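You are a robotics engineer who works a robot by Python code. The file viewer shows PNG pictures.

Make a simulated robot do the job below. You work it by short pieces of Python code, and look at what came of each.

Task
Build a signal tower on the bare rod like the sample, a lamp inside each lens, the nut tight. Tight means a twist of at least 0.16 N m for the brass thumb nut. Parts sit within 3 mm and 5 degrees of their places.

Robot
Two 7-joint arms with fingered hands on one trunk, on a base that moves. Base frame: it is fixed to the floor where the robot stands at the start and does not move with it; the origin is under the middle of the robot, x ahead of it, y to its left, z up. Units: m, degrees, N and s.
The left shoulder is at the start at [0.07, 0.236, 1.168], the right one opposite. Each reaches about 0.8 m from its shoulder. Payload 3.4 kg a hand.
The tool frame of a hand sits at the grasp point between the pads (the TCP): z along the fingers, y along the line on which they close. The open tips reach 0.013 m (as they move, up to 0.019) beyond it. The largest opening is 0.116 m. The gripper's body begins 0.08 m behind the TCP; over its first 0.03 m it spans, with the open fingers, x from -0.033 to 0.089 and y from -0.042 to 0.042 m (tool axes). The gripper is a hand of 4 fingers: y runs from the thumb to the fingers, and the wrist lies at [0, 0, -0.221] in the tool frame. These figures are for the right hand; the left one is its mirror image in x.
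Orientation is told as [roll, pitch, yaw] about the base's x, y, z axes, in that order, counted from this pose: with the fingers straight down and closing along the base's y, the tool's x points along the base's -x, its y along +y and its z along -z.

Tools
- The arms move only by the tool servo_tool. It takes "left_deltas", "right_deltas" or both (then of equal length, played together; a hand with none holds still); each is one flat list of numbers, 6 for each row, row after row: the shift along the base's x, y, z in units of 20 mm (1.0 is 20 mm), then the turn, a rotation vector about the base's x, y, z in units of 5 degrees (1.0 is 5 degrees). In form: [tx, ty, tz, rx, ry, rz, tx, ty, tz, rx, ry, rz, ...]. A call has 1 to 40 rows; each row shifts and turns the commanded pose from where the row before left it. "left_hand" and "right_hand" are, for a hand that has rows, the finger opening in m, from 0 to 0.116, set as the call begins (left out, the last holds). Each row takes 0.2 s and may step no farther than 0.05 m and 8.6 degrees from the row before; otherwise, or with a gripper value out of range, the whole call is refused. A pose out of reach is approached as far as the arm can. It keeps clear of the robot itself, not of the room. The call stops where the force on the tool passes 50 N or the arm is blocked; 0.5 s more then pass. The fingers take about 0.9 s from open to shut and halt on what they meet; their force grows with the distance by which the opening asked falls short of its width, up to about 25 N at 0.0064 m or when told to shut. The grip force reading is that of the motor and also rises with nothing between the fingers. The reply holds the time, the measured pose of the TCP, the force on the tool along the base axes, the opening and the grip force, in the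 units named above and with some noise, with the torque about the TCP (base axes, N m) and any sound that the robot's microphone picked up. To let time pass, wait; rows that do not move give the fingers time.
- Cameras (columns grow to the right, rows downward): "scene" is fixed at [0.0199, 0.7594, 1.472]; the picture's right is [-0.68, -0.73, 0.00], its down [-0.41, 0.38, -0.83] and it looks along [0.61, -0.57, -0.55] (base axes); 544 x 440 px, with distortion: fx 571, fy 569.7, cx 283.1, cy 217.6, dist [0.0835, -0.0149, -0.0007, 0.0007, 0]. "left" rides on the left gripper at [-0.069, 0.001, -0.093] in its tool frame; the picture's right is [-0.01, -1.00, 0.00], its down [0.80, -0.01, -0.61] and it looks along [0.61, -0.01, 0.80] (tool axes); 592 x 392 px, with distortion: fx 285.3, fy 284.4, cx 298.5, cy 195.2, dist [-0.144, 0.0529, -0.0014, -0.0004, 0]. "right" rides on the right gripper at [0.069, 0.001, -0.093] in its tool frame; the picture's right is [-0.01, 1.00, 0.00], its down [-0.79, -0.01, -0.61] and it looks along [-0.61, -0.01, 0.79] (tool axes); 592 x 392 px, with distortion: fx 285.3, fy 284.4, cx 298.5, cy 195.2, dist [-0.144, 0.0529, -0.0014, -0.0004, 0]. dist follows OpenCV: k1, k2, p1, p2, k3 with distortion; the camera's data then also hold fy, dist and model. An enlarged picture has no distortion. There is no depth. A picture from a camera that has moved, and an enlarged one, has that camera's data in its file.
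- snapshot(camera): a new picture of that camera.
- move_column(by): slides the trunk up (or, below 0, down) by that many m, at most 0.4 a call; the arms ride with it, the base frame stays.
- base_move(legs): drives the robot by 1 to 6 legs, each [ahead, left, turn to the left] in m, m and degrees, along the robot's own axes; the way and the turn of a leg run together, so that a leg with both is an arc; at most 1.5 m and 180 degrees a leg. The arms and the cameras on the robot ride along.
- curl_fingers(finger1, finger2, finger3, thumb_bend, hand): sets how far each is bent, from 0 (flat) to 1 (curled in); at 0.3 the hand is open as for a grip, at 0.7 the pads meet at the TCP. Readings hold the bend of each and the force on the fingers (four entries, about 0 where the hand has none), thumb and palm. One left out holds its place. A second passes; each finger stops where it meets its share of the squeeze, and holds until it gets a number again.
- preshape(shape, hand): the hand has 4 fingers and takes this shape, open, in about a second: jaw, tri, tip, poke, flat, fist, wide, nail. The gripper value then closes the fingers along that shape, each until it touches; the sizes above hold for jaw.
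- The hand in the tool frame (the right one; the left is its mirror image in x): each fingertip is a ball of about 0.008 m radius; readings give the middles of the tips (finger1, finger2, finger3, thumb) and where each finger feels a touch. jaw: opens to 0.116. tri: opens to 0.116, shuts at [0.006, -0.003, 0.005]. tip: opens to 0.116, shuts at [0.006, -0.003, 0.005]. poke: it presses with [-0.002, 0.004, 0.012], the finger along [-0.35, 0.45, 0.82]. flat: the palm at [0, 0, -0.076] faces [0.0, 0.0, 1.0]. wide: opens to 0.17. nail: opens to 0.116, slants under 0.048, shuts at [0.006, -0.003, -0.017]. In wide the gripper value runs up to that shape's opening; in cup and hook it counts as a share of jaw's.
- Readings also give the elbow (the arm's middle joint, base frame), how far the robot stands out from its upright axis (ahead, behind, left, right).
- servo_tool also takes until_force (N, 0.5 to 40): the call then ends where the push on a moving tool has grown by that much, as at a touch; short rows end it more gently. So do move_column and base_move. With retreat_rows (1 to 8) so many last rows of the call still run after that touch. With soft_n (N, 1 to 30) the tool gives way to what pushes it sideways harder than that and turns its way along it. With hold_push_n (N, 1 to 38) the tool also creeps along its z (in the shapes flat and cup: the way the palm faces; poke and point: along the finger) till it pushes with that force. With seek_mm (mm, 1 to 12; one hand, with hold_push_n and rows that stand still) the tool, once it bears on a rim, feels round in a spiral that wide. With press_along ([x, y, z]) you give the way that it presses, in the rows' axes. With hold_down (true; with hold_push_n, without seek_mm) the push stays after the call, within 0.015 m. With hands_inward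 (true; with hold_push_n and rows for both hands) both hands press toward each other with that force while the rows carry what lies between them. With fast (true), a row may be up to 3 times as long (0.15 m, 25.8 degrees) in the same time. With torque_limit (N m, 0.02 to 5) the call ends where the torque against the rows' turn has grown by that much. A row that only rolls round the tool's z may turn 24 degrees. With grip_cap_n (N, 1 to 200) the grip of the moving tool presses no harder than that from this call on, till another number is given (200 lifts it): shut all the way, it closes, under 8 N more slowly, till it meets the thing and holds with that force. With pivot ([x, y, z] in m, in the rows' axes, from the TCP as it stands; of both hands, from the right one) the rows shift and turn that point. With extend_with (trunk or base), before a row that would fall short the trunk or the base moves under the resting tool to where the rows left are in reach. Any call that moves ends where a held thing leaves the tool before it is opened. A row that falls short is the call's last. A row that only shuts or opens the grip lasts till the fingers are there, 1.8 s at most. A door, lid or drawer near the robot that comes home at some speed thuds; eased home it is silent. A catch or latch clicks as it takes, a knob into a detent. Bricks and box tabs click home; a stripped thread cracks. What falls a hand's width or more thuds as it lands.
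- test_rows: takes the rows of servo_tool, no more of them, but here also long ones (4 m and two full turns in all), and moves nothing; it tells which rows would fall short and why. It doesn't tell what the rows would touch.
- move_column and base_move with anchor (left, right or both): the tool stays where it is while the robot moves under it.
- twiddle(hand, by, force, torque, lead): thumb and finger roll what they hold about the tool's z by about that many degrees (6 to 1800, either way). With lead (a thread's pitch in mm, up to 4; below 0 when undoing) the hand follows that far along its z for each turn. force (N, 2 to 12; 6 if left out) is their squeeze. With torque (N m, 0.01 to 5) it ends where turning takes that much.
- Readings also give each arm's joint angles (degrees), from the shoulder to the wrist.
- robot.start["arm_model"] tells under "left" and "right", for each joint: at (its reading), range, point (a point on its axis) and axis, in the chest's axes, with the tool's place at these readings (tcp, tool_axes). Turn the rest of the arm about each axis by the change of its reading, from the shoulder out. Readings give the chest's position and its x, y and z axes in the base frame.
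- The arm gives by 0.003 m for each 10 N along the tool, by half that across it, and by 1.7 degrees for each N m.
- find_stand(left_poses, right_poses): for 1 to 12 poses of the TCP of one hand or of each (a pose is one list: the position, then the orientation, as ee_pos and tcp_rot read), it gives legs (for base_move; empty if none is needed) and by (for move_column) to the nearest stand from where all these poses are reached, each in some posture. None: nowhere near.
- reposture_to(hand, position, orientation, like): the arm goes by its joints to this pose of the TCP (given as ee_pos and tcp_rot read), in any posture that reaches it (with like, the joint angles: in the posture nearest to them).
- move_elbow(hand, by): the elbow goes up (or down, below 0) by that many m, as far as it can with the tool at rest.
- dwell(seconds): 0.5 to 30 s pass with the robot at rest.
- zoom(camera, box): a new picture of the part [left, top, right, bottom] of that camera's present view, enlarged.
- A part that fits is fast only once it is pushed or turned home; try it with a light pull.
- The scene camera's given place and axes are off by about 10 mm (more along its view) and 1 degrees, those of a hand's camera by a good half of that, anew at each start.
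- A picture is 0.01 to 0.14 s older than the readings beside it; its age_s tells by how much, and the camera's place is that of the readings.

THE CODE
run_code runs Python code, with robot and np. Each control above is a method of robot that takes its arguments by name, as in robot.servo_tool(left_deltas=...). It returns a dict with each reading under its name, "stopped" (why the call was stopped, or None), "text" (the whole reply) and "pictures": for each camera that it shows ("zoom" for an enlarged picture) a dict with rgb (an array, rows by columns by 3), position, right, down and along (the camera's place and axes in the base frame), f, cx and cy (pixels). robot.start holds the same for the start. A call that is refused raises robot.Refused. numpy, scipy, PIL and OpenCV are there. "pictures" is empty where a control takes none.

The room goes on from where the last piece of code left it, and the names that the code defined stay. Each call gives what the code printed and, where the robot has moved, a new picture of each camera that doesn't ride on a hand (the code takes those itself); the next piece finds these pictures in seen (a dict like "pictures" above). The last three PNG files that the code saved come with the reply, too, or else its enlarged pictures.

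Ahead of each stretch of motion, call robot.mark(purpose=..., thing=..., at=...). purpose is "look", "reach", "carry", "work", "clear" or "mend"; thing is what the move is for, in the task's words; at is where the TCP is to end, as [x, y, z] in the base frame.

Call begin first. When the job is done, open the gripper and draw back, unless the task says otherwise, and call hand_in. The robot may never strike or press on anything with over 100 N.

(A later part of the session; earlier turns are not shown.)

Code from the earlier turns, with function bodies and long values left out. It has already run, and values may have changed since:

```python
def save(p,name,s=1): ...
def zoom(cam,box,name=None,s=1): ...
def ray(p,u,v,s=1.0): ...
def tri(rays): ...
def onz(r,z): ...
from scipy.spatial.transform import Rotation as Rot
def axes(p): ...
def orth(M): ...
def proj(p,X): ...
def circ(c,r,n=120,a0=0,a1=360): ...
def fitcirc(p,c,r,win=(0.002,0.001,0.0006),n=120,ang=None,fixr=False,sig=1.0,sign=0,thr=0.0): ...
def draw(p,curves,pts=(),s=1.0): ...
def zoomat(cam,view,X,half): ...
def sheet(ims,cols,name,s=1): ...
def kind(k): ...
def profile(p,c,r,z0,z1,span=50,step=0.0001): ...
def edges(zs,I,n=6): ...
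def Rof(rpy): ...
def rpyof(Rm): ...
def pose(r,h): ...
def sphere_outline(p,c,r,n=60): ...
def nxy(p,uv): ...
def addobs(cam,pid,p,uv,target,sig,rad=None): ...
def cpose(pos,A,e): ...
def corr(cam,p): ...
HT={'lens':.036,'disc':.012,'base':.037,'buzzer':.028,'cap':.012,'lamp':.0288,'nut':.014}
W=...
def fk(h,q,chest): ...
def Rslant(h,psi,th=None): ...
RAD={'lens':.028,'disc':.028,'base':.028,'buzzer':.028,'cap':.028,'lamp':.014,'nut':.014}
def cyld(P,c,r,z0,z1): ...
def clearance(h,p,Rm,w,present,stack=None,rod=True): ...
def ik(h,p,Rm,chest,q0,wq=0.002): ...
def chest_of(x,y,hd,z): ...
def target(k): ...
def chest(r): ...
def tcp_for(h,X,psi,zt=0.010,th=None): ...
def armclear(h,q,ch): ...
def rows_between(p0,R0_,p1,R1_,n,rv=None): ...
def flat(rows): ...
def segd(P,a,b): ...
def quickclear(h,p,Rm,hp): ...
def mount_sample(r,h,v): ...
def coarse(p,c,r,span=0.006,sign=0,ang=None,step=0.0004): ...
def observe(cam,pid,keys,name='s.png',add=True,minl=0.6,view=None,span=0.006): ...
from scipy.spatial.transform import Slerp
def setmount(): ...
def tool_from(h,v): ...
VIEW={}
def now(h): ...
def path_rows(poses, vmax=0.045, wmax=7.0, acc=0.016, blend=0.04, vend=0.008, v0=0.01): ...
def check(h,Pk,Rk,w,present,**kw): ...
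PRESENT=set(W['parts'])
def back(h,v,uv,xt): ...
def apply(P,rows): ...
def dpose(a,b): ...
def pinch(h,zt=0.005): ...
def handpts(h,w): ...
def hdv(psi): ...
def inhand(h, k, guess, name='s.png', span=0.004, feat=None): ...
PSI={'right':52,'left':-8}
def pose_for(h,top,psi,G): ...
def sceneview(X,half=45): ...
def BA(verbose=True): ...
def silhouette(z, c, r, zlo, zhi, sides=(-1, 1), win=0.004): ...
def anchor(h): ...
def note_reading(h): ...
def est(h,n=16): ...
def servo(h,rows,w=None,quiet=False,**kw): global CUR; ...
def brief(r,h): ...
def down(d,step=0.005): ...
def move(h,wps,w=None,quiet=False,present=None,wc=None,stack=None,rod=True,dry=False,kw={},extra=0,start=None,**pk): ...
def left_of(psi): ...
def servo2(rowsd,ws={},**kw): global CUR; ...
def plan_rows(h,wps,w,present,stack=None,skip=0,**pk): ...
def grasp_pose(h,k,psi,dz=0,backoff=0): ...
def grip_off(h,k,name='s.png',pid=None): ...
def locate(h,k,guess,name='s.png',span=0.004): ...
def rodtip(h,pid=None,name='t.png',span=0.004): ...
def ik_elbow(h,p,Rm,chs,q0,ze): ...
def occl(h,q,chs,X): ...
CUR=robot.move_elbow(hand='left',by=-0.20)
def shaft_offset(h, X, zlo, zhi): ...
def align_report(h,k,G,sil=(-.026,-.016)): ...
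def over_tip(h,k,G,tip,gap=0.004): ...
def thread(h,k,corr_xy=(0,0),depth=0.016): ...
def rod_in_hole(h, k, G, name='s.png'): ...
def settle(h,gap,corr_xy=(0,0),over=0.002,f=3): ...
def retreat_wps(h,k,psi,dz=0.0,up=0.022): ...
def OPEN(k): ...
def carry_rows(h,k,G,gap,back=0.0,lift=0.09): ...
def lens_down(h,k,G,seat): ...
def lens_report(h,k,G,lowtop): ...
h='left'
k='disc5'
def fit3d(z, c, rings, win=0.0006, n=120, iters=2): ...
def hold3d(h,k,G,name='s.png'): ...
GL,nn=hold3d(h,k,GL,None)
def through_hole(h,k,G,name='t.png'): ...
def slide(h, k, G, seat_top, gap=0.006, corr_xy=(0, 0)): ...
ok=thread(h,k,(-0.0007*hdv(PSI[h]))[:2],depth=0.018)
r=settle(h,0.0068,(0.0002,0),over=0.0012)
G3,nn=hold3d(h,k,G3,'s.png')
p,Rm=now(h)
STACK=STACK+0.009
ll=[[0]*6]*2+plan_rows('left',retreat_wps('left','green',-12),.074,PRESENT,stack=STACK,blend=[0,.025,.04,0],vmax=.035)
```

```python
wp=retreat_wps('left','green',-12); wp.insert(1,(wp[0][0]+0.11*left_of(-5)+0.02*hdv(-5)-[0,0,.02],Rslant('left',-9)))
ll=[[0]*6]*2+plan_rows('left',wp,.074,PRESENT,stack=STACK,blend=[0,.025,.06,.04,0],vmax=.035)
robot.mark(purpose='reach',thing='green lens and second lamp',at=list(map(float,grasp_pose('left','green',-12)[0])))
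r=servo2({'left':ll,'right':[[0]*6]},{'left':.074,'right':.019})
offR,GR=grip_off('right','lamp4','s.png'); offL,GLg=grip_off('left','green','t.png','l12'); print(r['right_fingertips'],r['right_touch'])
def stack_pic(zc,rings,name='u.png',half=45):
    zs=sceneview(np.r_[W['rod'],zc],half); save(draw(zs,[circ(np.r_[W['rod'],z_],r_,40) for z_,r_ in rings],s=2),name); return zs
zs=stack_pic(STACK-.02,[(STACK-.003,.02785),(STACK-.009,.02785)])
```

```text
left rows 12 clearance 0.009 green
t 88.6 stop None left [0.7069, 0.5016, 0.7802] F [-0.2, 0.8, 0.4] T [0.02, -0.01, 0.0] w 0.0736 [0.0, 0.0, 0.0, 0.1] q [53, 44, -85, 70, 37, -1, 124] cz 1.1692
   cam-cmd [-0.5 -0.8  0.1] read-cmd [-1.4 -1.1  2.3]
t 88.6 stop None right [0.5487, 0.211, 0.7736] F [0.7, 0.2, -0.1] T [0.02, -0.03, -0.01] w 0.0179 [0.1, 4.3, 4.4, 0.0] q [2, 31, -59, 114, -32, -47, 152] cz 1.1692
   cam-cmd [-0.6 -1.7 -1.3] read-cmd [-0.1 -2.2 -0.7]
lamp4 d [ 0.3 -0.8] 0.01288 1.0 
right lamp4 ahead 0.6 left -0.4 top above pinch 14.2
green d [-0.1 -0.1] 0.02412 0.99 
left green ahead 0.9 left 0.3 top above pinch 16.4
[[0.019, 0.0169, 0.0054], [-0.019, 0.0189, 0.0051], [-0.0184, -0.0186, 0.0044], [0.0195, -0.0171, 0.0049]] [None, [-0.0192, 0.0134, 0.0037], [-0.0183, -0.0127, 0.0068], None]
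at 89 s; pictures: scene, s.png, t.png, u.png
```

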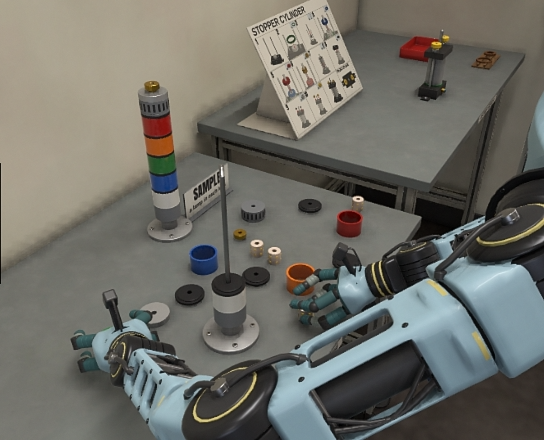

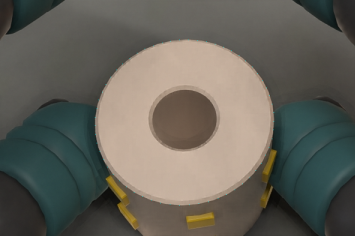

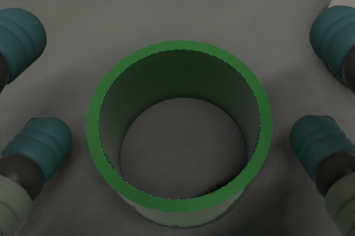

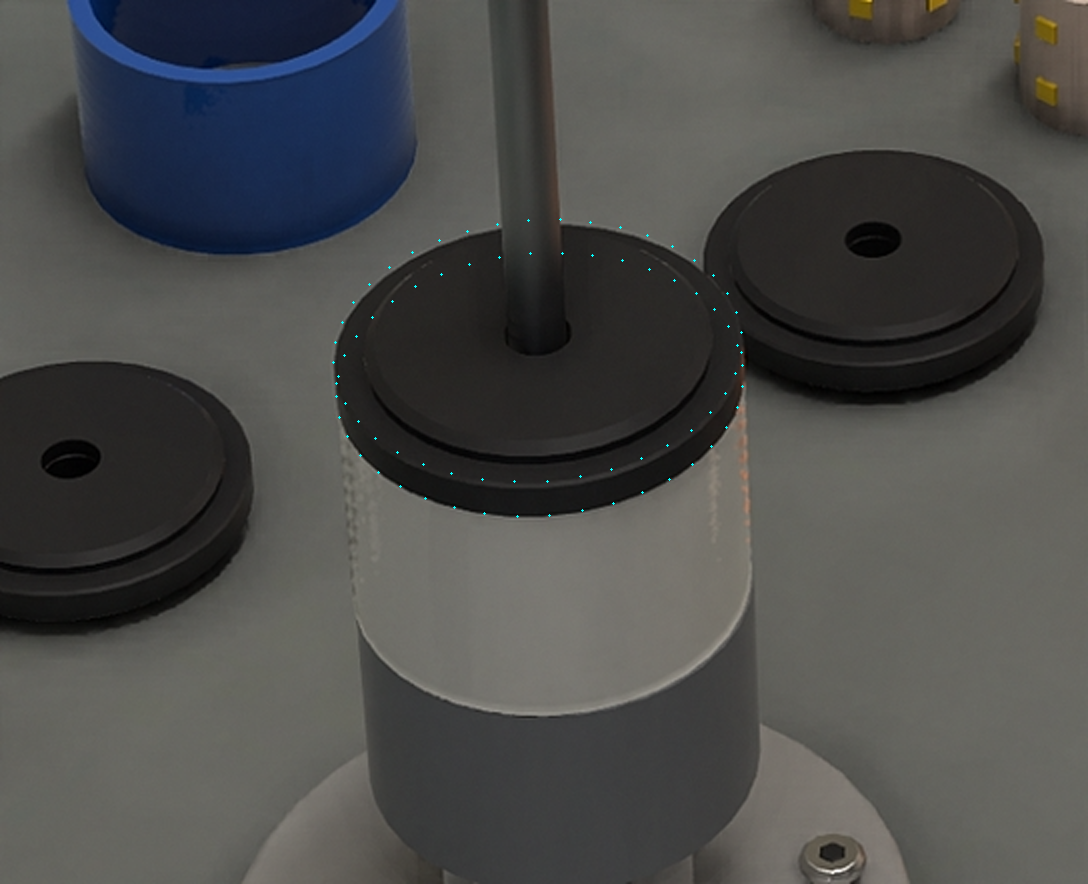

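```python
h='right'; k='lamp4'; psi=PSI[h]
GR=locate(h,k,GR,None); PRESENT.discard(k)
def to_tip(h,k,G,gap=0.005,lift=0.09):
    a,end=carry_rows(h,k,G,gap,lift=lift)
    robot.mark(purpose='carry',thing={'lamp':'lamp','disc':'black disc'}.get(kind(k),k),at=list(map(float,pose_for(h,np.r_[W['rod'],STACK+HT[kind(k)]],PSI[h],G)[0])))
    return servo2({h:a+[[0]*6]})
def align(h,k,G):
    # offset of the part's lower centre from the rod: scene outline for one direction, hand camera for the other
    p,Rm=now(h); tp=p+Rm@G; rt=np.r_[W['rod'],W['zt']]; H_=HT[kind(k)]; r_={'lamp':.01295}.get(kind(k),.02785); m=tp-rt-[0,0,H_]; m2=est(h)[0]+est(h)[1]@G-rt-[0,0,H_]
    print('model',np.round(m*1000,2),' tracked',np.round(m2*1000,2))
    z=sceneview(rt+[0,0,.01],45); lo,hi={'lamp':(-.028,-.021),'disc':(-.0085,-.0035),'buzzer':(-.026,-.012),'cap':(-.011,-.002)}[kind(k)]
    s,n=silhouette(z,tp,r_,tp[2]+lo,tp[2]+hi,win=.0025); a=s+m@n; print('scene outline (left,right) off rod',np.round(a*1000,2),'model',round(m@n*1000,2))
    save(draw(z,[circ(tp-[0,0,.003*(kind(k)=='disc')],r_,60),circ(tp-[0,0,H_-.003*(kind(k)=='disc')],r_,60),circ(rt,.003,20)],s=2),'u.png')
    out=dict(n=n,a=a,m=m,m2=m2)
    if kind(k)=='lamp':
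        s2,n2,z2=shaft_offset(h,tp,W['zt']-.09,W['zt']-.05); print('hand: lamp off shaft',np.round(-s2*1000,2),'along',n2,'model',round(m@n2*1000,2)); out.update(n2=n2,b=-s2)
        save(draw(z2,[circ(tp,r_,60),circ(tp-[0,0,H_],r_,60),circ(np.r_[tp[:2],W['zt']-.07],.004,20)],s=1.5),'t.png')
    return out
r=to_tip(h,k,GR); GR=locate(h,k,GR,None); A=align(h,k,GR)
```

```text
in hand lamp4 shift [-0.01  0.    0.  ] r 0.01288 inl 1.0
   depth change 0.64
carry rows 12 hand clearance 0.017 rod part clearance 0.005
t 91.8 stop None right [0.609, 0.3352, 1.1167] F [0.0, 0.0, -0.8] T [-0.03, 0.01, 0.0] w 0.0177 [0.1, 6.7, 6.7, 0.1] q [51, 5, -44, 115, 22, -87, 119] cz 1.1687
   cam-cmd [-1.4 -0.2 -1.1] read-cmd [-0.9 -2.   0.2]
in hand lamp4 shift [ 0.25 -0.01  0.  ] r 0.01296 inl 1.0
   depth change -0.06
model [-0.88  0.82  4.19]  tracked [ 0.13 -0.03  5.03]
scene outline (left,right) off rod [0.62 1.57] model -0.13
hand: lamp off shaft [-0.15 -0.  ] along [ 0.8775 -0.4796  0.    ] model -1.17
at 92 s; pictures: scene, u.png, t.png
```

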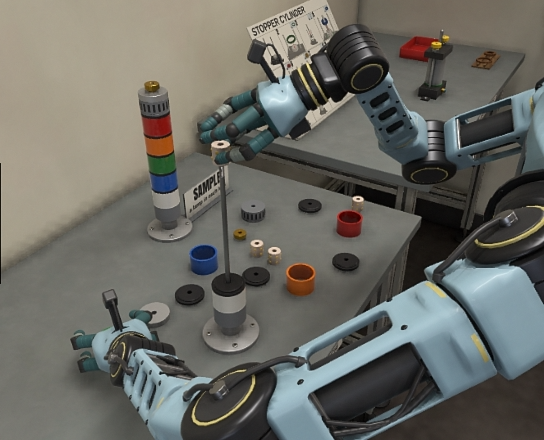

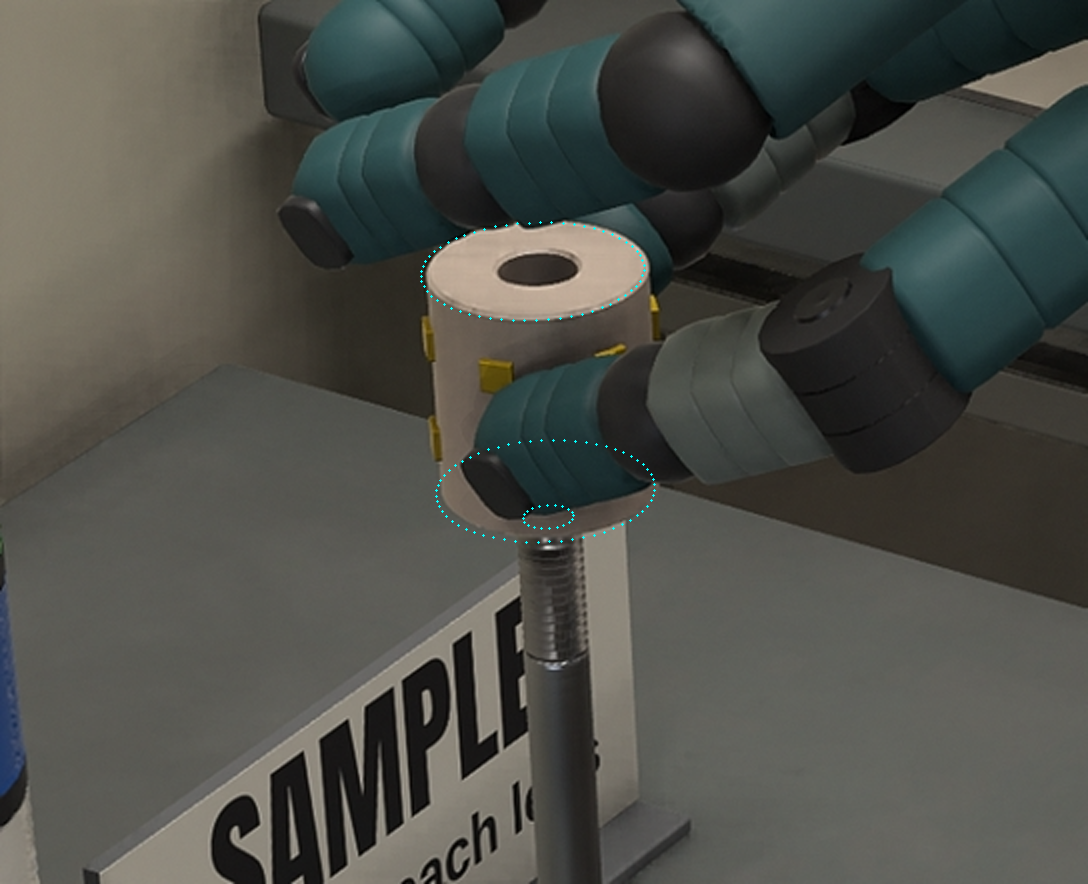

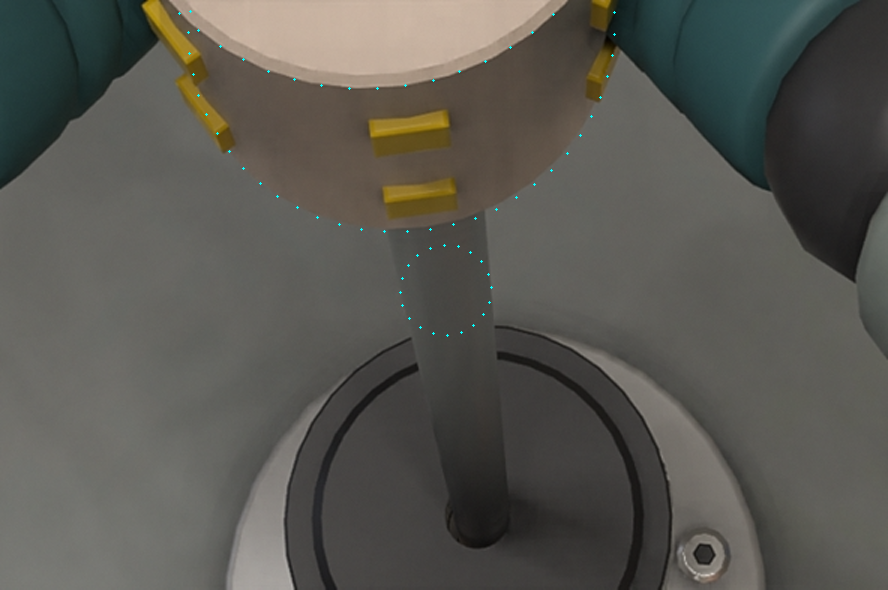

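```python
def finish_lamp(h,k,G,corr_xy):
    ok=thread(h,k,corr_xy,depth=0.016); G3=locate(h,k,G,None)
    assert ok and np.linalg.norm(G3-G)<0.0012,'threading'
    r=slide(h,k,G3,STACK+HT['lamp'],0.005); G3=locate(h,k,G3,'t.png'); p,Rm=now(h); gap=0.5*((p+Rm@G3)[2]+(est(h)[0]+est(h)[1]@G3)[2])-STACK-HT['lamp']; print('gap',gap)
    assert 0.002<gap<0.009
    F=np.array(r[h+'_mean force']); r=settle(h,gap,np.clip(F[:2]*0.0003,-.0006,.0006),over=0.0008); G3=locate(h,k,G3,None); p,Rm=now(h); e=(p+Rm@G3)[2]-STACK-HT['lamp']; print('top error',e); assert abs(e)<.002
def next_pick(h,k,psi,w,dz=0.0,side=None,stack=None,other=None,pid=None):
    wp=retreat_wps(h,k,psi,dz); bl=[0,.025,.04,0]
    if side is not None: wp.insert(1,(wp[0][0]+side,Rslant(h,(psi+PSI[h])/2))); bl=[0,.025,.06,.04,0]
    rows=[[0]*6]*2+plan_rows(h,wp,w,PRESENT,stack=stack or STACK,blend=bl,vmax=.04)
    robot.mark(purpose='reach',thing={'lamp':'lamp','disc':'black disc','lens':k+' lens'}.get(kind(k),k),at=list(map(float,grasp_pose(h,k,psi)[0])))
    rd={h:rows}; ws={h:w}
    if other: rd[other[0]]=other[1]; ws[other[0]]=other[2]
    r=servo2(rd,ws); return grip_off(h,k,'s.png',pid)
finish_lamp(h,k,GR,(0.0004*hdv(psi))[:2])
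offR,GR=next_pick(h,'blue',45,.074,side=-0.10*left_of(52)+0.02*hdv(52)-np.array([0,0,.02]),pid='r13')
zs=stack_pic(STACK,[(STACK+HT['lamp'],.01295)])
```

```text
t 93.6 stop None right [0.6096, 0.3351, 1.1] F [0.5, 0.5, 0.3] T [0.02, 0.01, 0.01] w 0.0177 [0.0, 7.5, 7.5, 0.1] q [49, 6, -45, 116, 21, -85, 119] cz 1.1687
   cam-cmd [-0.1 -0.3 -0.5] read-cmd [-0.5 -2.4 -0.5] rot [ 0.15  0.4  -0.39]
in hand lamp4 shift [-0.05 -0.03  0.  ] r 0.01295 inl 1.0
   depth change -0.05
rows 12 clearance 0.0046 rod
t 96.5 stop None right [0.6092, 0.3372, 0.898] F [0.34, -0.6, -0.52] T [0.0, 0.02, 0.01] w 0.0174 [0.1, 8.2, 8.2, 0.1] q [27, 16, -56, 107, 4, -54, 122] cz 1.1691
   cam-cmd [-0.4 -0.8 -0.1] read-cmd [-0.9 -0.3 -0.1] rot [ 0.28  0.32 -0.37]
in hand lamp4 shift [ 0.43 -0.1   0.  ] r 0.01294 inl 0.93
   depth change 0.13
gap 0.005058249085990223
t 98.8 stop None right [0.6097, 0.3359, 0.8921] F [0.1, 0.15, 0.99] T [-0.01, -0.02, 0.04] w 0.0185 [0.0, 9.1, 8.9, 0.0] q [27, 16, -56, 107, 3, -54, 122] cz 1.1692
   cam-cmd [-1.2  0.2  0.7] read-cmd [-0.5 -1.4 -0.1] rot [ 0.22  0.36 -0.39]
in hand lamp4 shift [-0.82  0.29  0.  ] r 0.01303 inl 0.89
   depth change -0.76
top error 0.0008767771724167914
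right rows 11 clearance 0.009 blue
t 103.2 stop None right [0.798, 0.2562, 0.7786] F [0.6, 0.0, 0.2] T [-0.03, 0.05, 0.01] w 0.0743 [0.0, 0.0, 0.0, 0.0] q [38, 17, -54, 63, 25, -19, 108] cz 1.1684
   cam-cmd [-1.5 -0.1 -1.8] read-cmd [ 0.8 -1.4 -0.3]
blue d [-0.4  1.1] 0.02425 0.98 
right blue ahead 0.3 left -0.2 top above pinch 17.3
at 103 s; pictures: scene, t.png, s.png, u.png
```

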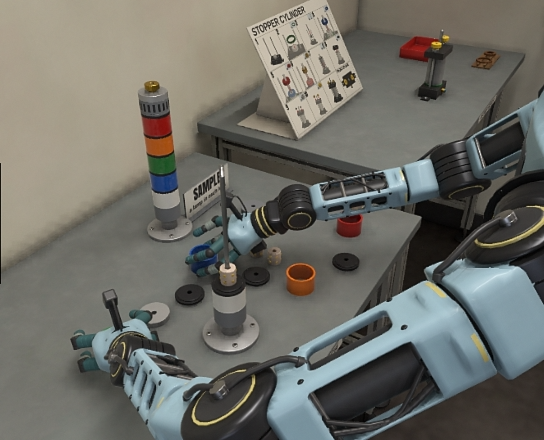

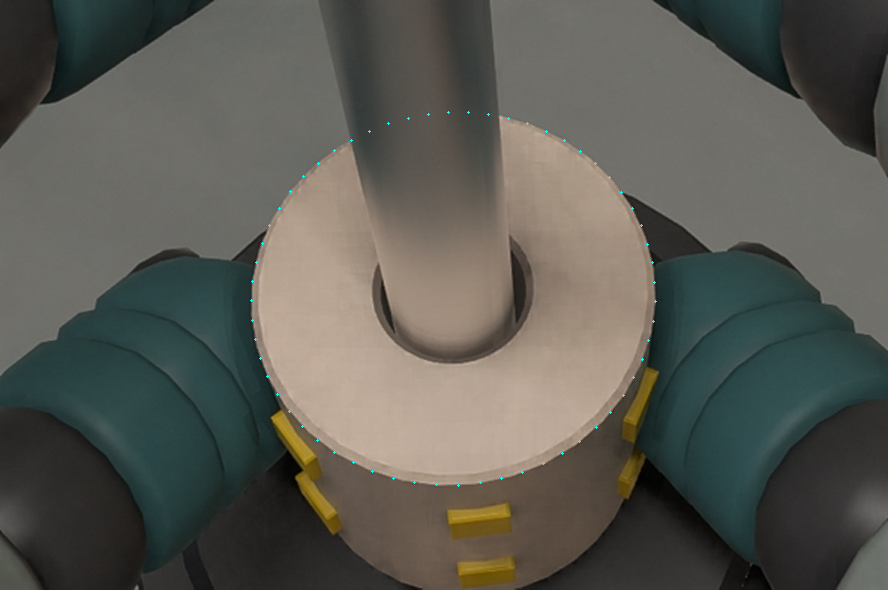

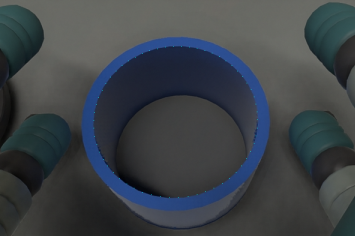

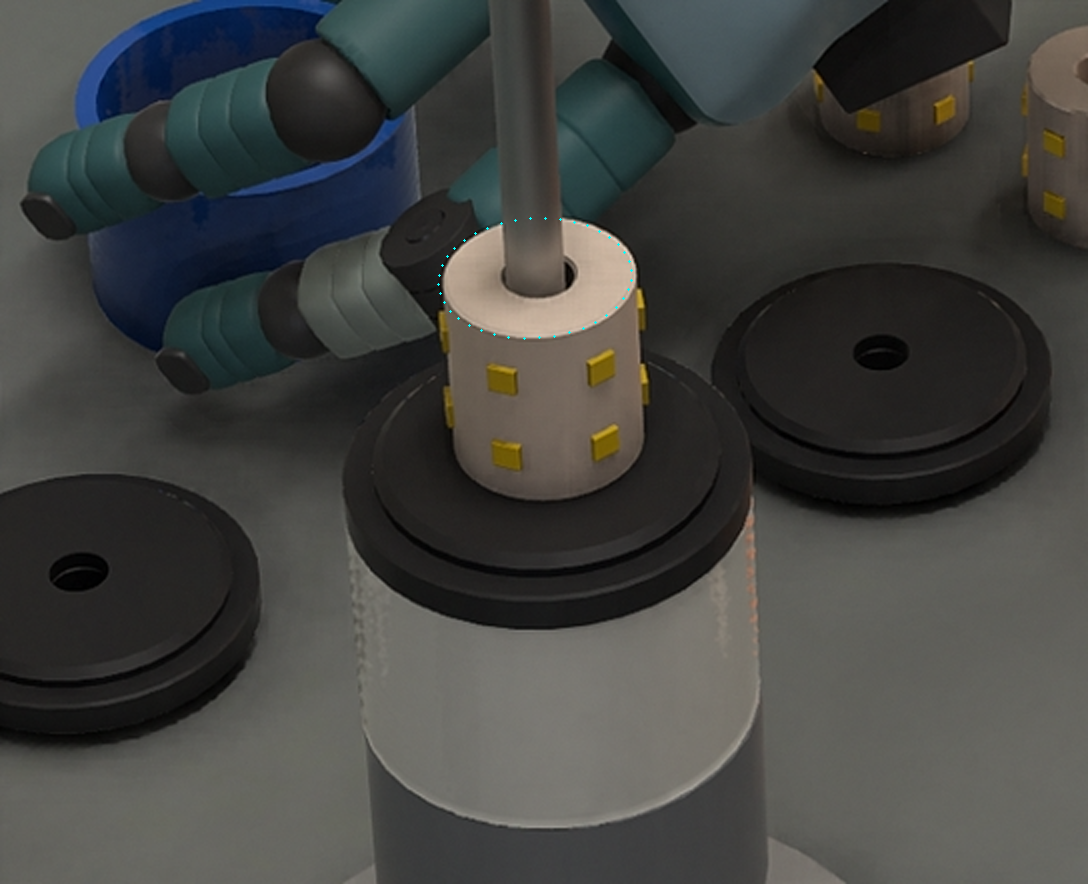

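```python
def close_on(h,k,off,w,n=5,dz=0.0):
    d=np.r_[off[:2],0]; d=np.where(np.abs(d)>.0006,d*0.7,0); d[2]=dz; assert np.linalg.norm(d)<.004
    r=servo(h,[np.r_[d/0.02,0,0,0]]+[[0]*6]*n,w); ff=r[h+'_finger forces']; assert min(ff[1],ff[2])>0.8,'no grip'
    off,G=grip_off(h,k,None); PRESENT.discard(k); return locate(h,k,G,None)
k='blue'; GR=close_on(h,k,offR,0.049)
r=lens_down(h,k,GR,STACK-0.003); GR=locate(h,k,GR,None); dl,tp=lens_report(h,k,GR,STACK)
```

```text
t 105.7 stop None right [0.7978, 0.2563, 0.7787] F [0.01, -0.04, -0.03] T [0.01, 0.01, 0.0] w 0.0492 [0.0, 2.6, 2.5, 0.1] q [38, 17, -54, 63, 25, -19, 108] cz 1.1684
   cam-cmd [-1.6 -0.  -1.8] read-cmd [ 0.6 -1.3 -0.2] rot [ 0.03  0.04 -0.12]
blue d [-0.3  1.1] 0.02425 0.92 
right blue ahead 0.5 left -0.3 top above pinch 17.3
in hand blue shift [-0.02 -0.01  0.  ] r 0.02424 inl 0.92
   depth change 0.57
carry rows 13 hand clearance 0.0274 rod part clearance 0.012
(np.float64(0.016689388467287094), 'rod')
t 111.0 stop None right [0.6089, 0.3342, 0.8993] F [0.1, 0.4, -0.2] T [0.03, 0.0, 0.0] w 0.049 [0.0, 6.7, 6.7, 0.0] q [38, 22, -67, 108, 5, -54, 135] cz 1.1683
   cam-cmd [-0.3 -0.8 -2.9] read-cmd [-1.3 -3.2 -3. ]
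in hand blue shift [-0.52  0.04  0.  ] r 0.02439 inl 0.95
   depth change -0.19
lamp off lens [  0.81   0.67 -10.06] 0.01298 0.91
rod off lens [ 0.2  -0.15] along [ 0.8745 -0.485   0.    ]
scene: lens [1.95 2.8 ] below [0.8 0.2] along [-0.5947 -0.8039  0.    ] model -0.08 gap 2.9
at 111 s; pictures: scene, s.png, u.png
```

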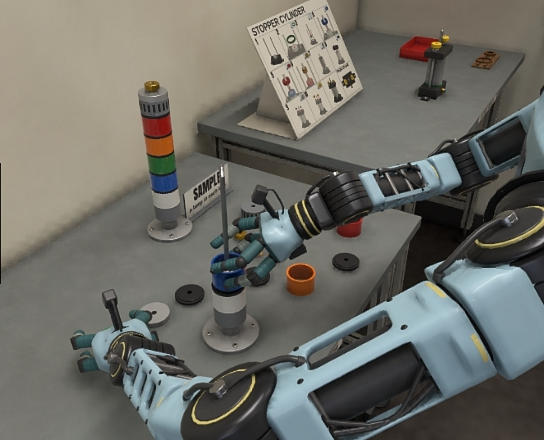

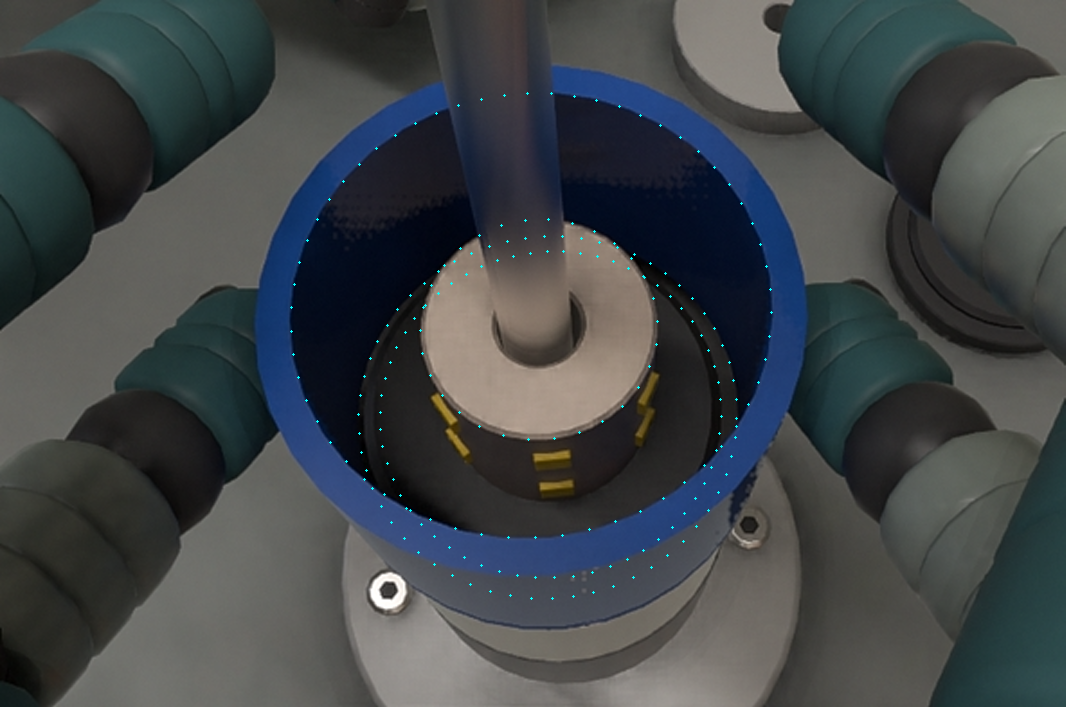

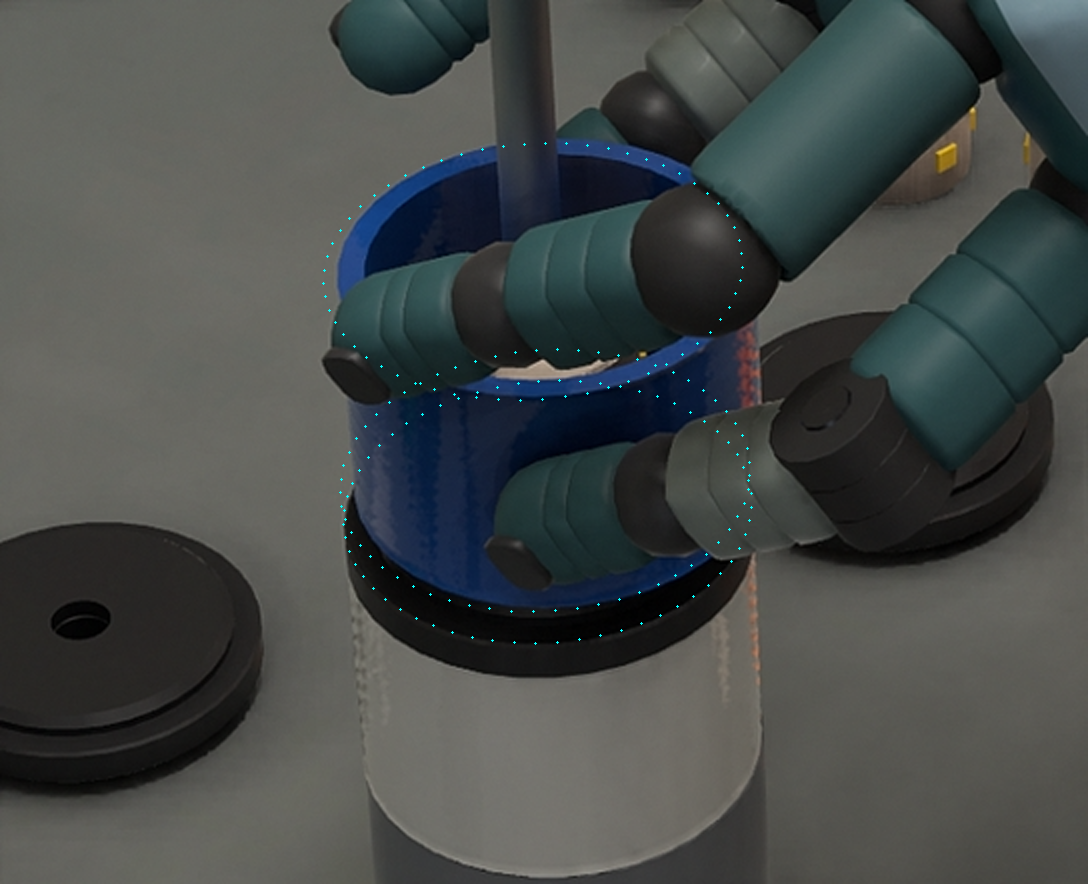

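```python
def settle(h,gap,corr_xy=(0,0),over=0.002,f=3):
    big=np.linalg.norm(corr_xy)>0.0008; first=0.001 if big else 0.002
    rows=[np.r_[corr_xy[0]/0.02,corr_xy[1]/0.02,-first/0.02,0,0,0]]
    if gap-0.002-first>0.0005: rows+=down(gap-0.002-first,0.002); rest=0.002
    else: rest=gap-first
    return servo(h,rows+down(rest+over,0.001)+[[0]*6]*2,until_force=f)
r=settle(h,0.0058,(0.0015*hdv(psi)+0.0003*left_of(psi))[:2],over=0.001)
GR=locate(h,k,GR,None); dl,tp=lens_report(h,k,GR,STACK)
```

```text
t 113.5 stop None right [0.6106, 0.337, 0.8942] F [-0.06, -0.07, -0.18] T [-0.01, -0.04, 0.0] w 0.0489 [0.1, 7.7, 7.8, 0.0] q [38, 21, -67, 107, 5, -53, 135] cz 1.1683
   cam-cmd [-0.2 -2.1 -1.8] read-cmd [-0.3 -1.8 -1.3] rot [-0.04  0.23 -0.18]
in hand blue shift [ 1.21 -0.72  0.  ] r 0.02433 inl 0.95
   depth change 0.08
lamp off lens [-1.03 -0.67 -4.26] 0.013 0.94
rod off lens [-1.3  -1.25] along [ 0.8619 -0.507   0.    ]
scene: lens [-0.8  -0.35] below [0.25 0.15] along [-0.5947 -0.8039  0.    ] model -0.77 gap -2.9
at 114 s; pictures: scene, s.png, u.png
```

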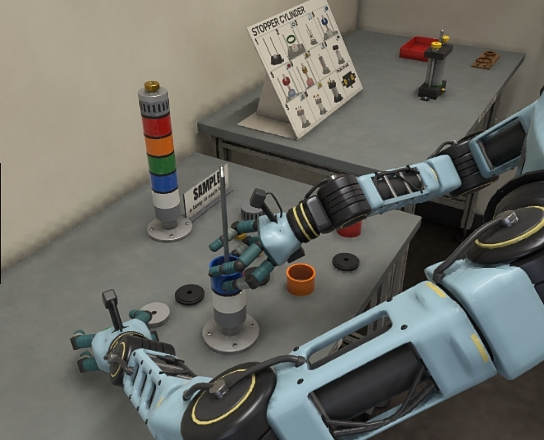

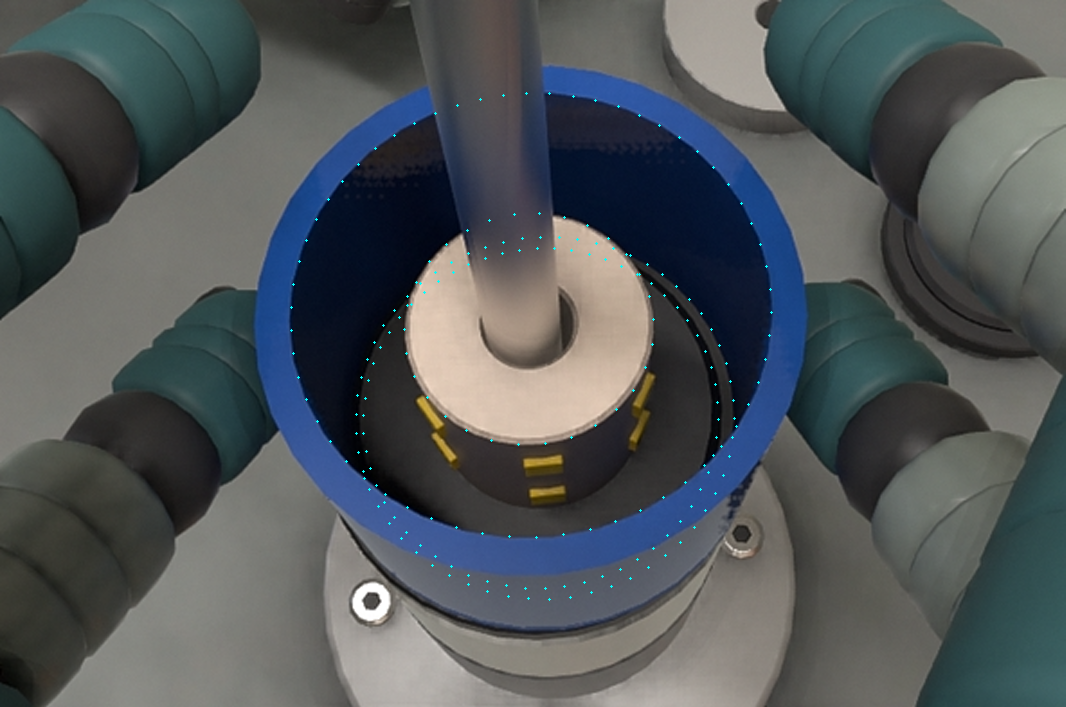

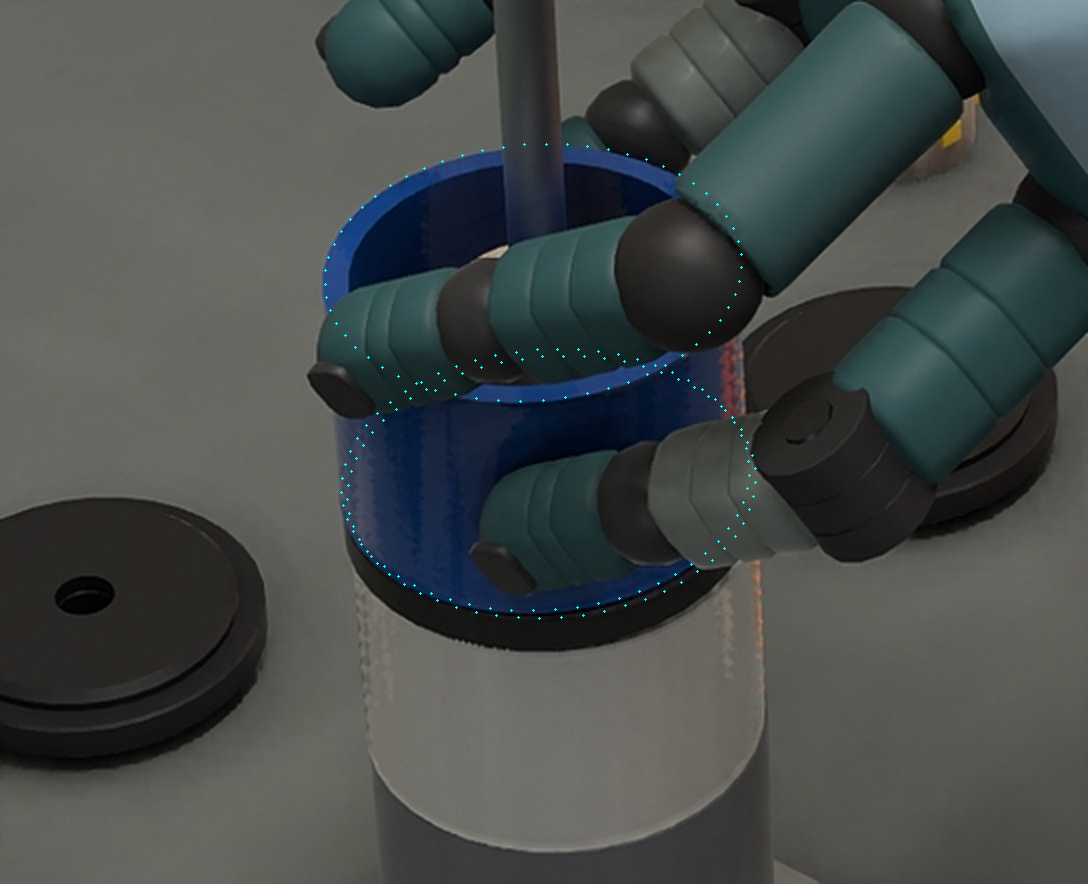

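```python
d=-0.0003*hdv(psi)+0.0007*left_of(psi)+[0,0,-0.0012]
r=servo(h,[np.r_[d/0.02,0,0,0]]+[[0]*6]*2,until_force=3); GR=locate(h,k,GR,None); dl,tp=lens_report(h,k,GR,STACK)
assert abs(tp[2]-(STACK+0.033))<0.0015
STACK=STACK+0.033   # top of the blue lens
offR,GR=next_pick(h,'disc2',35,.074,dz=0.004,pid='r14')
zs=stack_pic(STACK-.02,[(STACK,.02785),(STACK-.036,.02785)])
```

```text
t 114.5 stop None right [0.6109, 0.3367, 0.8931] F [-0.01, -0.06, 1.26] T [0.01, 0.0, 0.03] w 0.0489 [0.0, 7.8, 7.5, 0.0] q [38, 21, -67, 107, 5, -53, 135] cz 1.1683
   cam-cmd [-0.8 -0.8 -1.1] read-cmd [ 0.8 -2.3 -1.2] rot [-0.16  0.23 -0.17]
in hand blue shift [-0.31  0.44  0.  ] r 0.0244 inl 0.97
   depth change -0.23
lamp off lens [-0.56 -0.6  -4.01] 0.01298 0.91
rod off lens [-0.5 -0.6] along [ 0.8659 -0.5002  0.    ]
scene: lens [-0.25  0.55] below [0.35 0.35] along [-0.5947 -0.8039  0.    ] model -1.27 gap -3.2
right rows 12 clearance 0.0084 rod
t 118.5 stop None right [0.6057, 0.0352, 0.7687] F [0.1, 0.2, -0.3] T [0.02, 0.0, -0.02] w 0.0752 [0.1, 0.0, 0.0, 0.0] q [-23, 52, -26, 120, -26, -24, 155] cz 1.1671
   cam-cmd [-0.6 -1.5 -0.8] read-cmd [-1.5 -2.4 -3.2]
disc2 d [0.9 0.5] 0.02255 1.0 
right disc2 ahead 1.2 left 0.0 top above pinch -0.7
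at 119 s; pictures: scene, s.png, u.png
```

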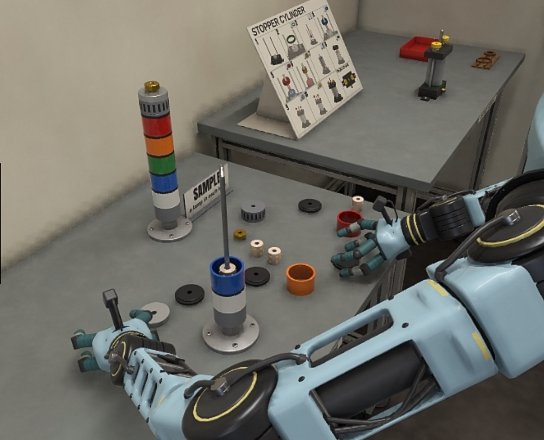

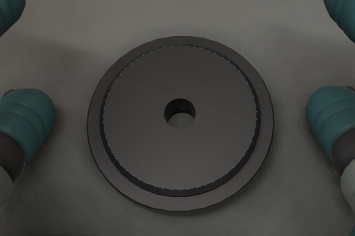

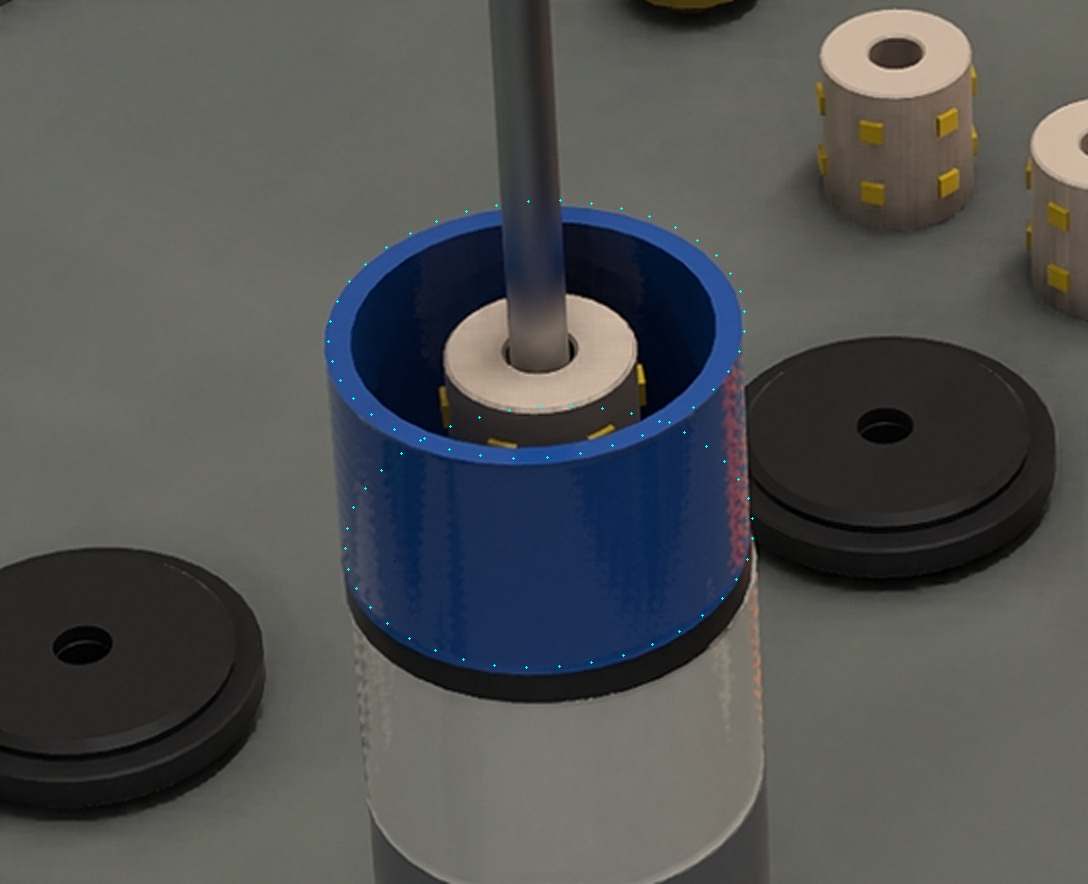

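```python
def ring_height(zs,z0,r_,sign=0):
    # height of a level ring centred on the rod, from the scene picture
    f=fitcirc(zs,np.r_[W['rod'],z0],r_,win=(.0015,.0008,.0005),sign=sign,fixr=True); o=zs['position']; d=f['c']-o; t=(W['rod']-o[:2])@d[:2]/(d[:2]@d[:2]); X=o+t*d
    return X[2],np.round((X[:2]-W['rod'])*1000,2),f['inl']
print('blue top',ring_height(zs,STACK,.02435,1),STACK)
zz=[corr('scene',zoom('scene',b)) for b in([110,72,210,153],[115,130,215,211],[120,170,220,251])]
for z,(a,b) in zip(zz,[(0.98,1.08),(0.86,0.99),(0.76,0.87)]):
    zs_,I=profile(z,np.r_[W['sample'][:2],.74],0.02785,a,b,span=20); print([float(x) for x,g in edges(zs_,I,8)])
k='disc2'
def disc_close(h,k):
    off,G=grip_off(h,k,None); G=locate(h,k,G,None); p,Rm=tool_from(h,VIEW[h]); off=Rm@(G-pinch(h)); dz=off[2]-0.0036; print('off',off*1000,'dz',dz*1000)
    assert -0.007<dz<0.002 and np.linalg.norm(off[:2])<.004
    d=np.r_[off[:2]*0.7,dz]; n=max(1,int(np.ceil(abs(dz)/.0015)))
    r=servo(h,[np.r_[d/n/0.02,0,0,0]]*n+[[0]*6]*5,0.049); ff=r[h+'_finger forces']; print(r.get(h+'_touch'))
    assert min(ff[1],ff[2])>0.8,'no grip'
    off,G=grip_off(h,k,None); G,nn=hold3d(h,k,G,'s.png'); p,Rm=tool_from(h,VIEW[h]); print('top above pinch',(Rm@(G-pinch(h)))*1000); PRESENT.discard(k); return G
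GR=disc_close(h,k)
```

```text
blue top (np.float64(0.8905162894545323), array([0.34, 0.45]), 0.875) 0.8914968706887776
[0.9804, 1.0169, 1.0224, 1.0264, 1.051, 1.0515, 1.0624, 1.0631]
[0.8909, 0.8966, 0.9329, 0.9388, 0.9396, 0.975, 0.9805, 0.9818]
[0.7794, 0.8128, 0.8138, 0.8145, 0.848, 0.8492, 0.8546, 0.8555]
disc2 d [0.9 0.5] 0.02255 1.0 
right disc2 ahead 1.2 left 0.0 top above pinch -0.7
in hand disc2 shift [0. 0. 0.] r 0.02256 inl 1.0
   depth change -1.94
off [0.5072 0.2514 1.1568] dz -2.443181113173548
t 121.1 stop None right [0.6069, 0.0359, 0.768] F [0.0, 0.02, 0.63] T [0.01, 0.01, -0.01] w 0.0494 [0.0, 1.8, 1.7, 0.0] q [-24, 51, -25, 120, -24, -23, 152] cz 1.1685
   cam-cmd [-1.4 -1.2 -2.5] read-cmd [-0.7 -1.9 -1.4] rot [ 0.37  0.14 -0.3 ]
[None, [-0.0196, 0.0276, 0.0035], [-0.0191, -0.0267, 0.0069], None]
disc2 d [-0.1 -0.4] 0.0221 1.0 
right disc2 ahead 0.0 left -0.7 top above pinch 3.5
in hand disc2 shift [-0.02  0.01  0.  ] r 0.0221 inl 1.0
   3d [ 0.15  0.15 -0.53] tilt [0.1 0.1] 1.0
top above pinch [ 0.6033 -0.4273  2.9278]
at 121 s; pictures: scene, s.png
```

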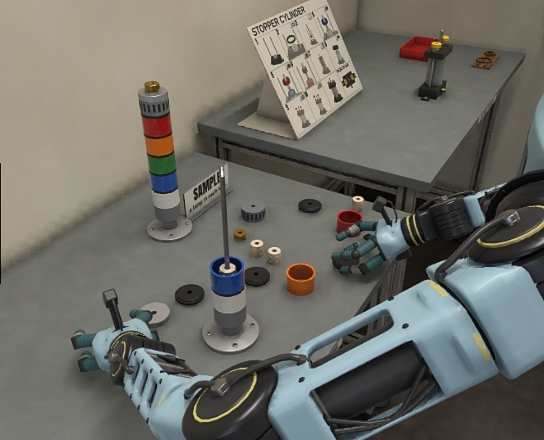

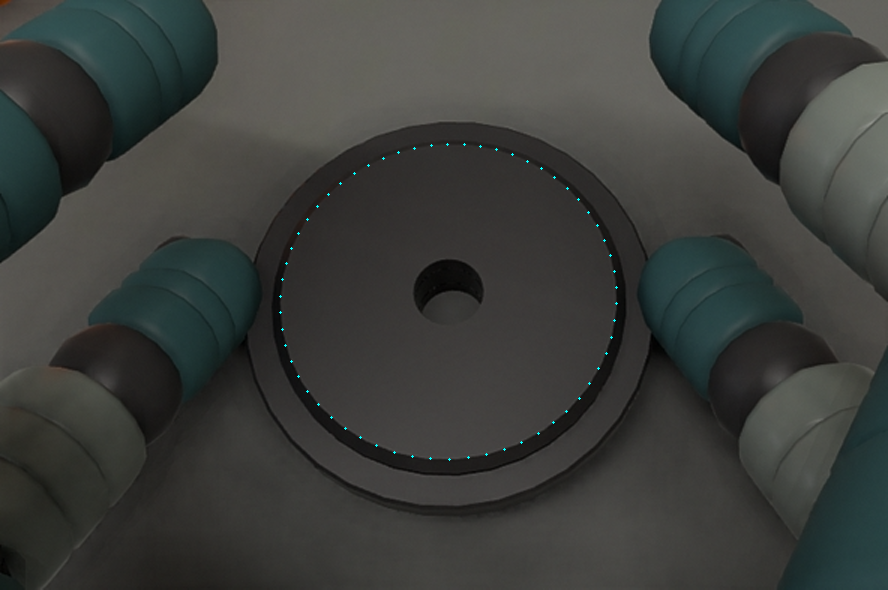

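```python
STACK=0.8908
r=to_tip(h,k,GR,gap=0.004); GR,nn=hold3d(h,k,GR,None); A=align(h,k,GR); z=through_hole(h,k,GR)
```

```text
carry rows 14 hand clearance 0.0203 rod part clearance 0.004
right hand would fall short: row 6 (row 6: joint 4 at its end (1 is at the shoulder); short by 0.011 m and 0.0 degrees; another posture of the arm reaches the last pose; with extend_with the robot looks for a place from which the rows are in reach)
right fingertips at the last pose, as now bent (base frame): [[0.644, 0.327, 1.123], [0.633, 0.311, 1.091], [0.581, 0.352, 1.09], [0.592, 0.367, 1.123]]
Traceback (most recent call last):
  File "code63", line 3, in <module>
    r=to_tip(h,k,GR,gap=0.004); GR,nn=hold3d(h,k,GR,None); A=align(h,k,GR); z=through_hole(h,k,GR)
  File "code57", line 7, in to_tip
    return servo2({h:a+[[0]*6]})
  File "code35", line 8, in servo2
    if 'short' in t: print(t); raise RuntimeError('reach')
                               ^^^^^^^^^^^^^^^^^^^^^^^^^^^
RuntimeError: reach
at 121 s; pictures: scene
```

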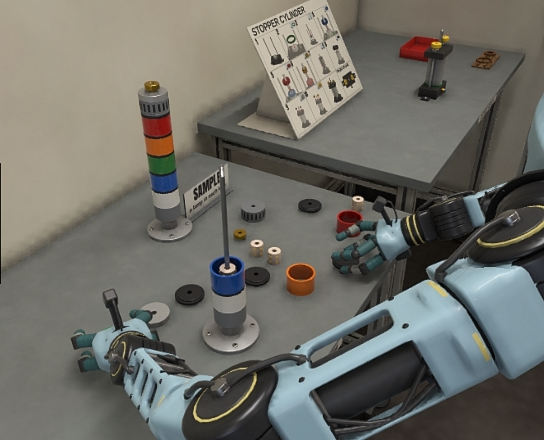

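```python
def carry_rows(h,k,G,gap,back=0.0,lift=0.09):
    psi=PSI[h]; p,Rm=est(h); H_=HT[kind(k)]; top=np.r_[W['rod'],W['zt']+gap+H_]
    end=pose_for(h,top-back*hdv(psi),psi,G); cur=p+Rm@G; u=np.r_[cur[:2]-(top-back*hdv(psi))[:2],0]; dist=np.linalg.norm(u); u/=dist
    mid=pose_for(h,top-back*hdv(psi)+min(0.085,0.8*dist)*u+[0,0,0.012],psi,G)
    sh=fk(h,CUR[h+'_joint angles'],chest(CUR))[2][1]
    for bow in(0,.03,.05,.07):
        if bow==0: wp=[(p,Rm),(p+[0,0,lift],Rm),mid,end]; bl=[0,.07,.05,0]
        else:
            m=0.55*(p+[0,0,lift])+0.45*mid[0]; o=np.r_[m[:2]-sh[:2],0]; o/=np.linalg.norm(o)
            wp=[(p,Rm),(p+[0,0,lift*.8],Rm),(m+bow*o,Slerp([0,1],Rot.from_matrix([Rm,mid[1]]))(0.45).as_matrix()),mid,end]; bl=[0,.05,.1,.05,0]
        rows,Pk,Rk=path_rows(wp,blend=bl,vend=.006)
        dmin=min(np.linalg.norm(a-b[:,2]*.221-sh) for a,b in zip(Pk[:-2],Rk[:-2]))
        if dmin>0.25 or back>0: break
    c=check(h,Pk,Rk,2*RAD[kind(k)]-.006,PRESENT,stack=STACK); T=np.array([a+b@G for a,b in zip(Pk,Rk)])
    Td=np.vstack([T[:-1]*(1-t)+T[1:]*t for t in np.linspace(0,1,5)])
    dr=np.linalg.norm(Td[:,:2]-W['rod'],axis=1)-RAD[kind(k)]-.004; dz=Td[:,2]-H_-W['zt']; pc=np.maximum(dr,dz).min()
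    print('carry rows',len(rows),'bow',bow,round(dmin,3),'hand clearance',round(c[0],4),c[1],'part clearance',round(pc,4)); assert c[0]>0.003 and pc>0.003
    return list(rows),end
r=to_tip(h,k,GR,gap=0.004); GR,nn=hold3d(h,k,GR,None); A=align(h,k,GR); z=through_hole(h,k,GR)
```

```text
carry rows 14 bow 0.03 0.254 hand clearance 0.0203 rod part clearance 0.004
t 125.2 stop None right [0.6104, 0.3363, 1.1107] F [-0.5, -0.3, -0.6] T [0.02, -0.02, 0.01] w 0.0488 [0.0, 2.6, 2.4, 0.0] q [56, 11, -49, 116, 26, -83, 125] cz 1.1663
   cam-cmd [-0.4 -1.6 -0.6] read-cmd [ 0.1 -1.9  0.2]
in hand disc2 shift [-0.37  0.11  0.  ] r 0.02198 inl 1.0
   3d [ 0.17  0.45 -1.23] tilt [-0.7  0.7] 0.98
model [0.   0.33 3.57]  tracked [-0.09  0.43  2.7 ]
scene outline (left,right) off rod [ 0.13 -2.32] model -0.27
at 125 s; pictures: scene, u.png, t.png
```

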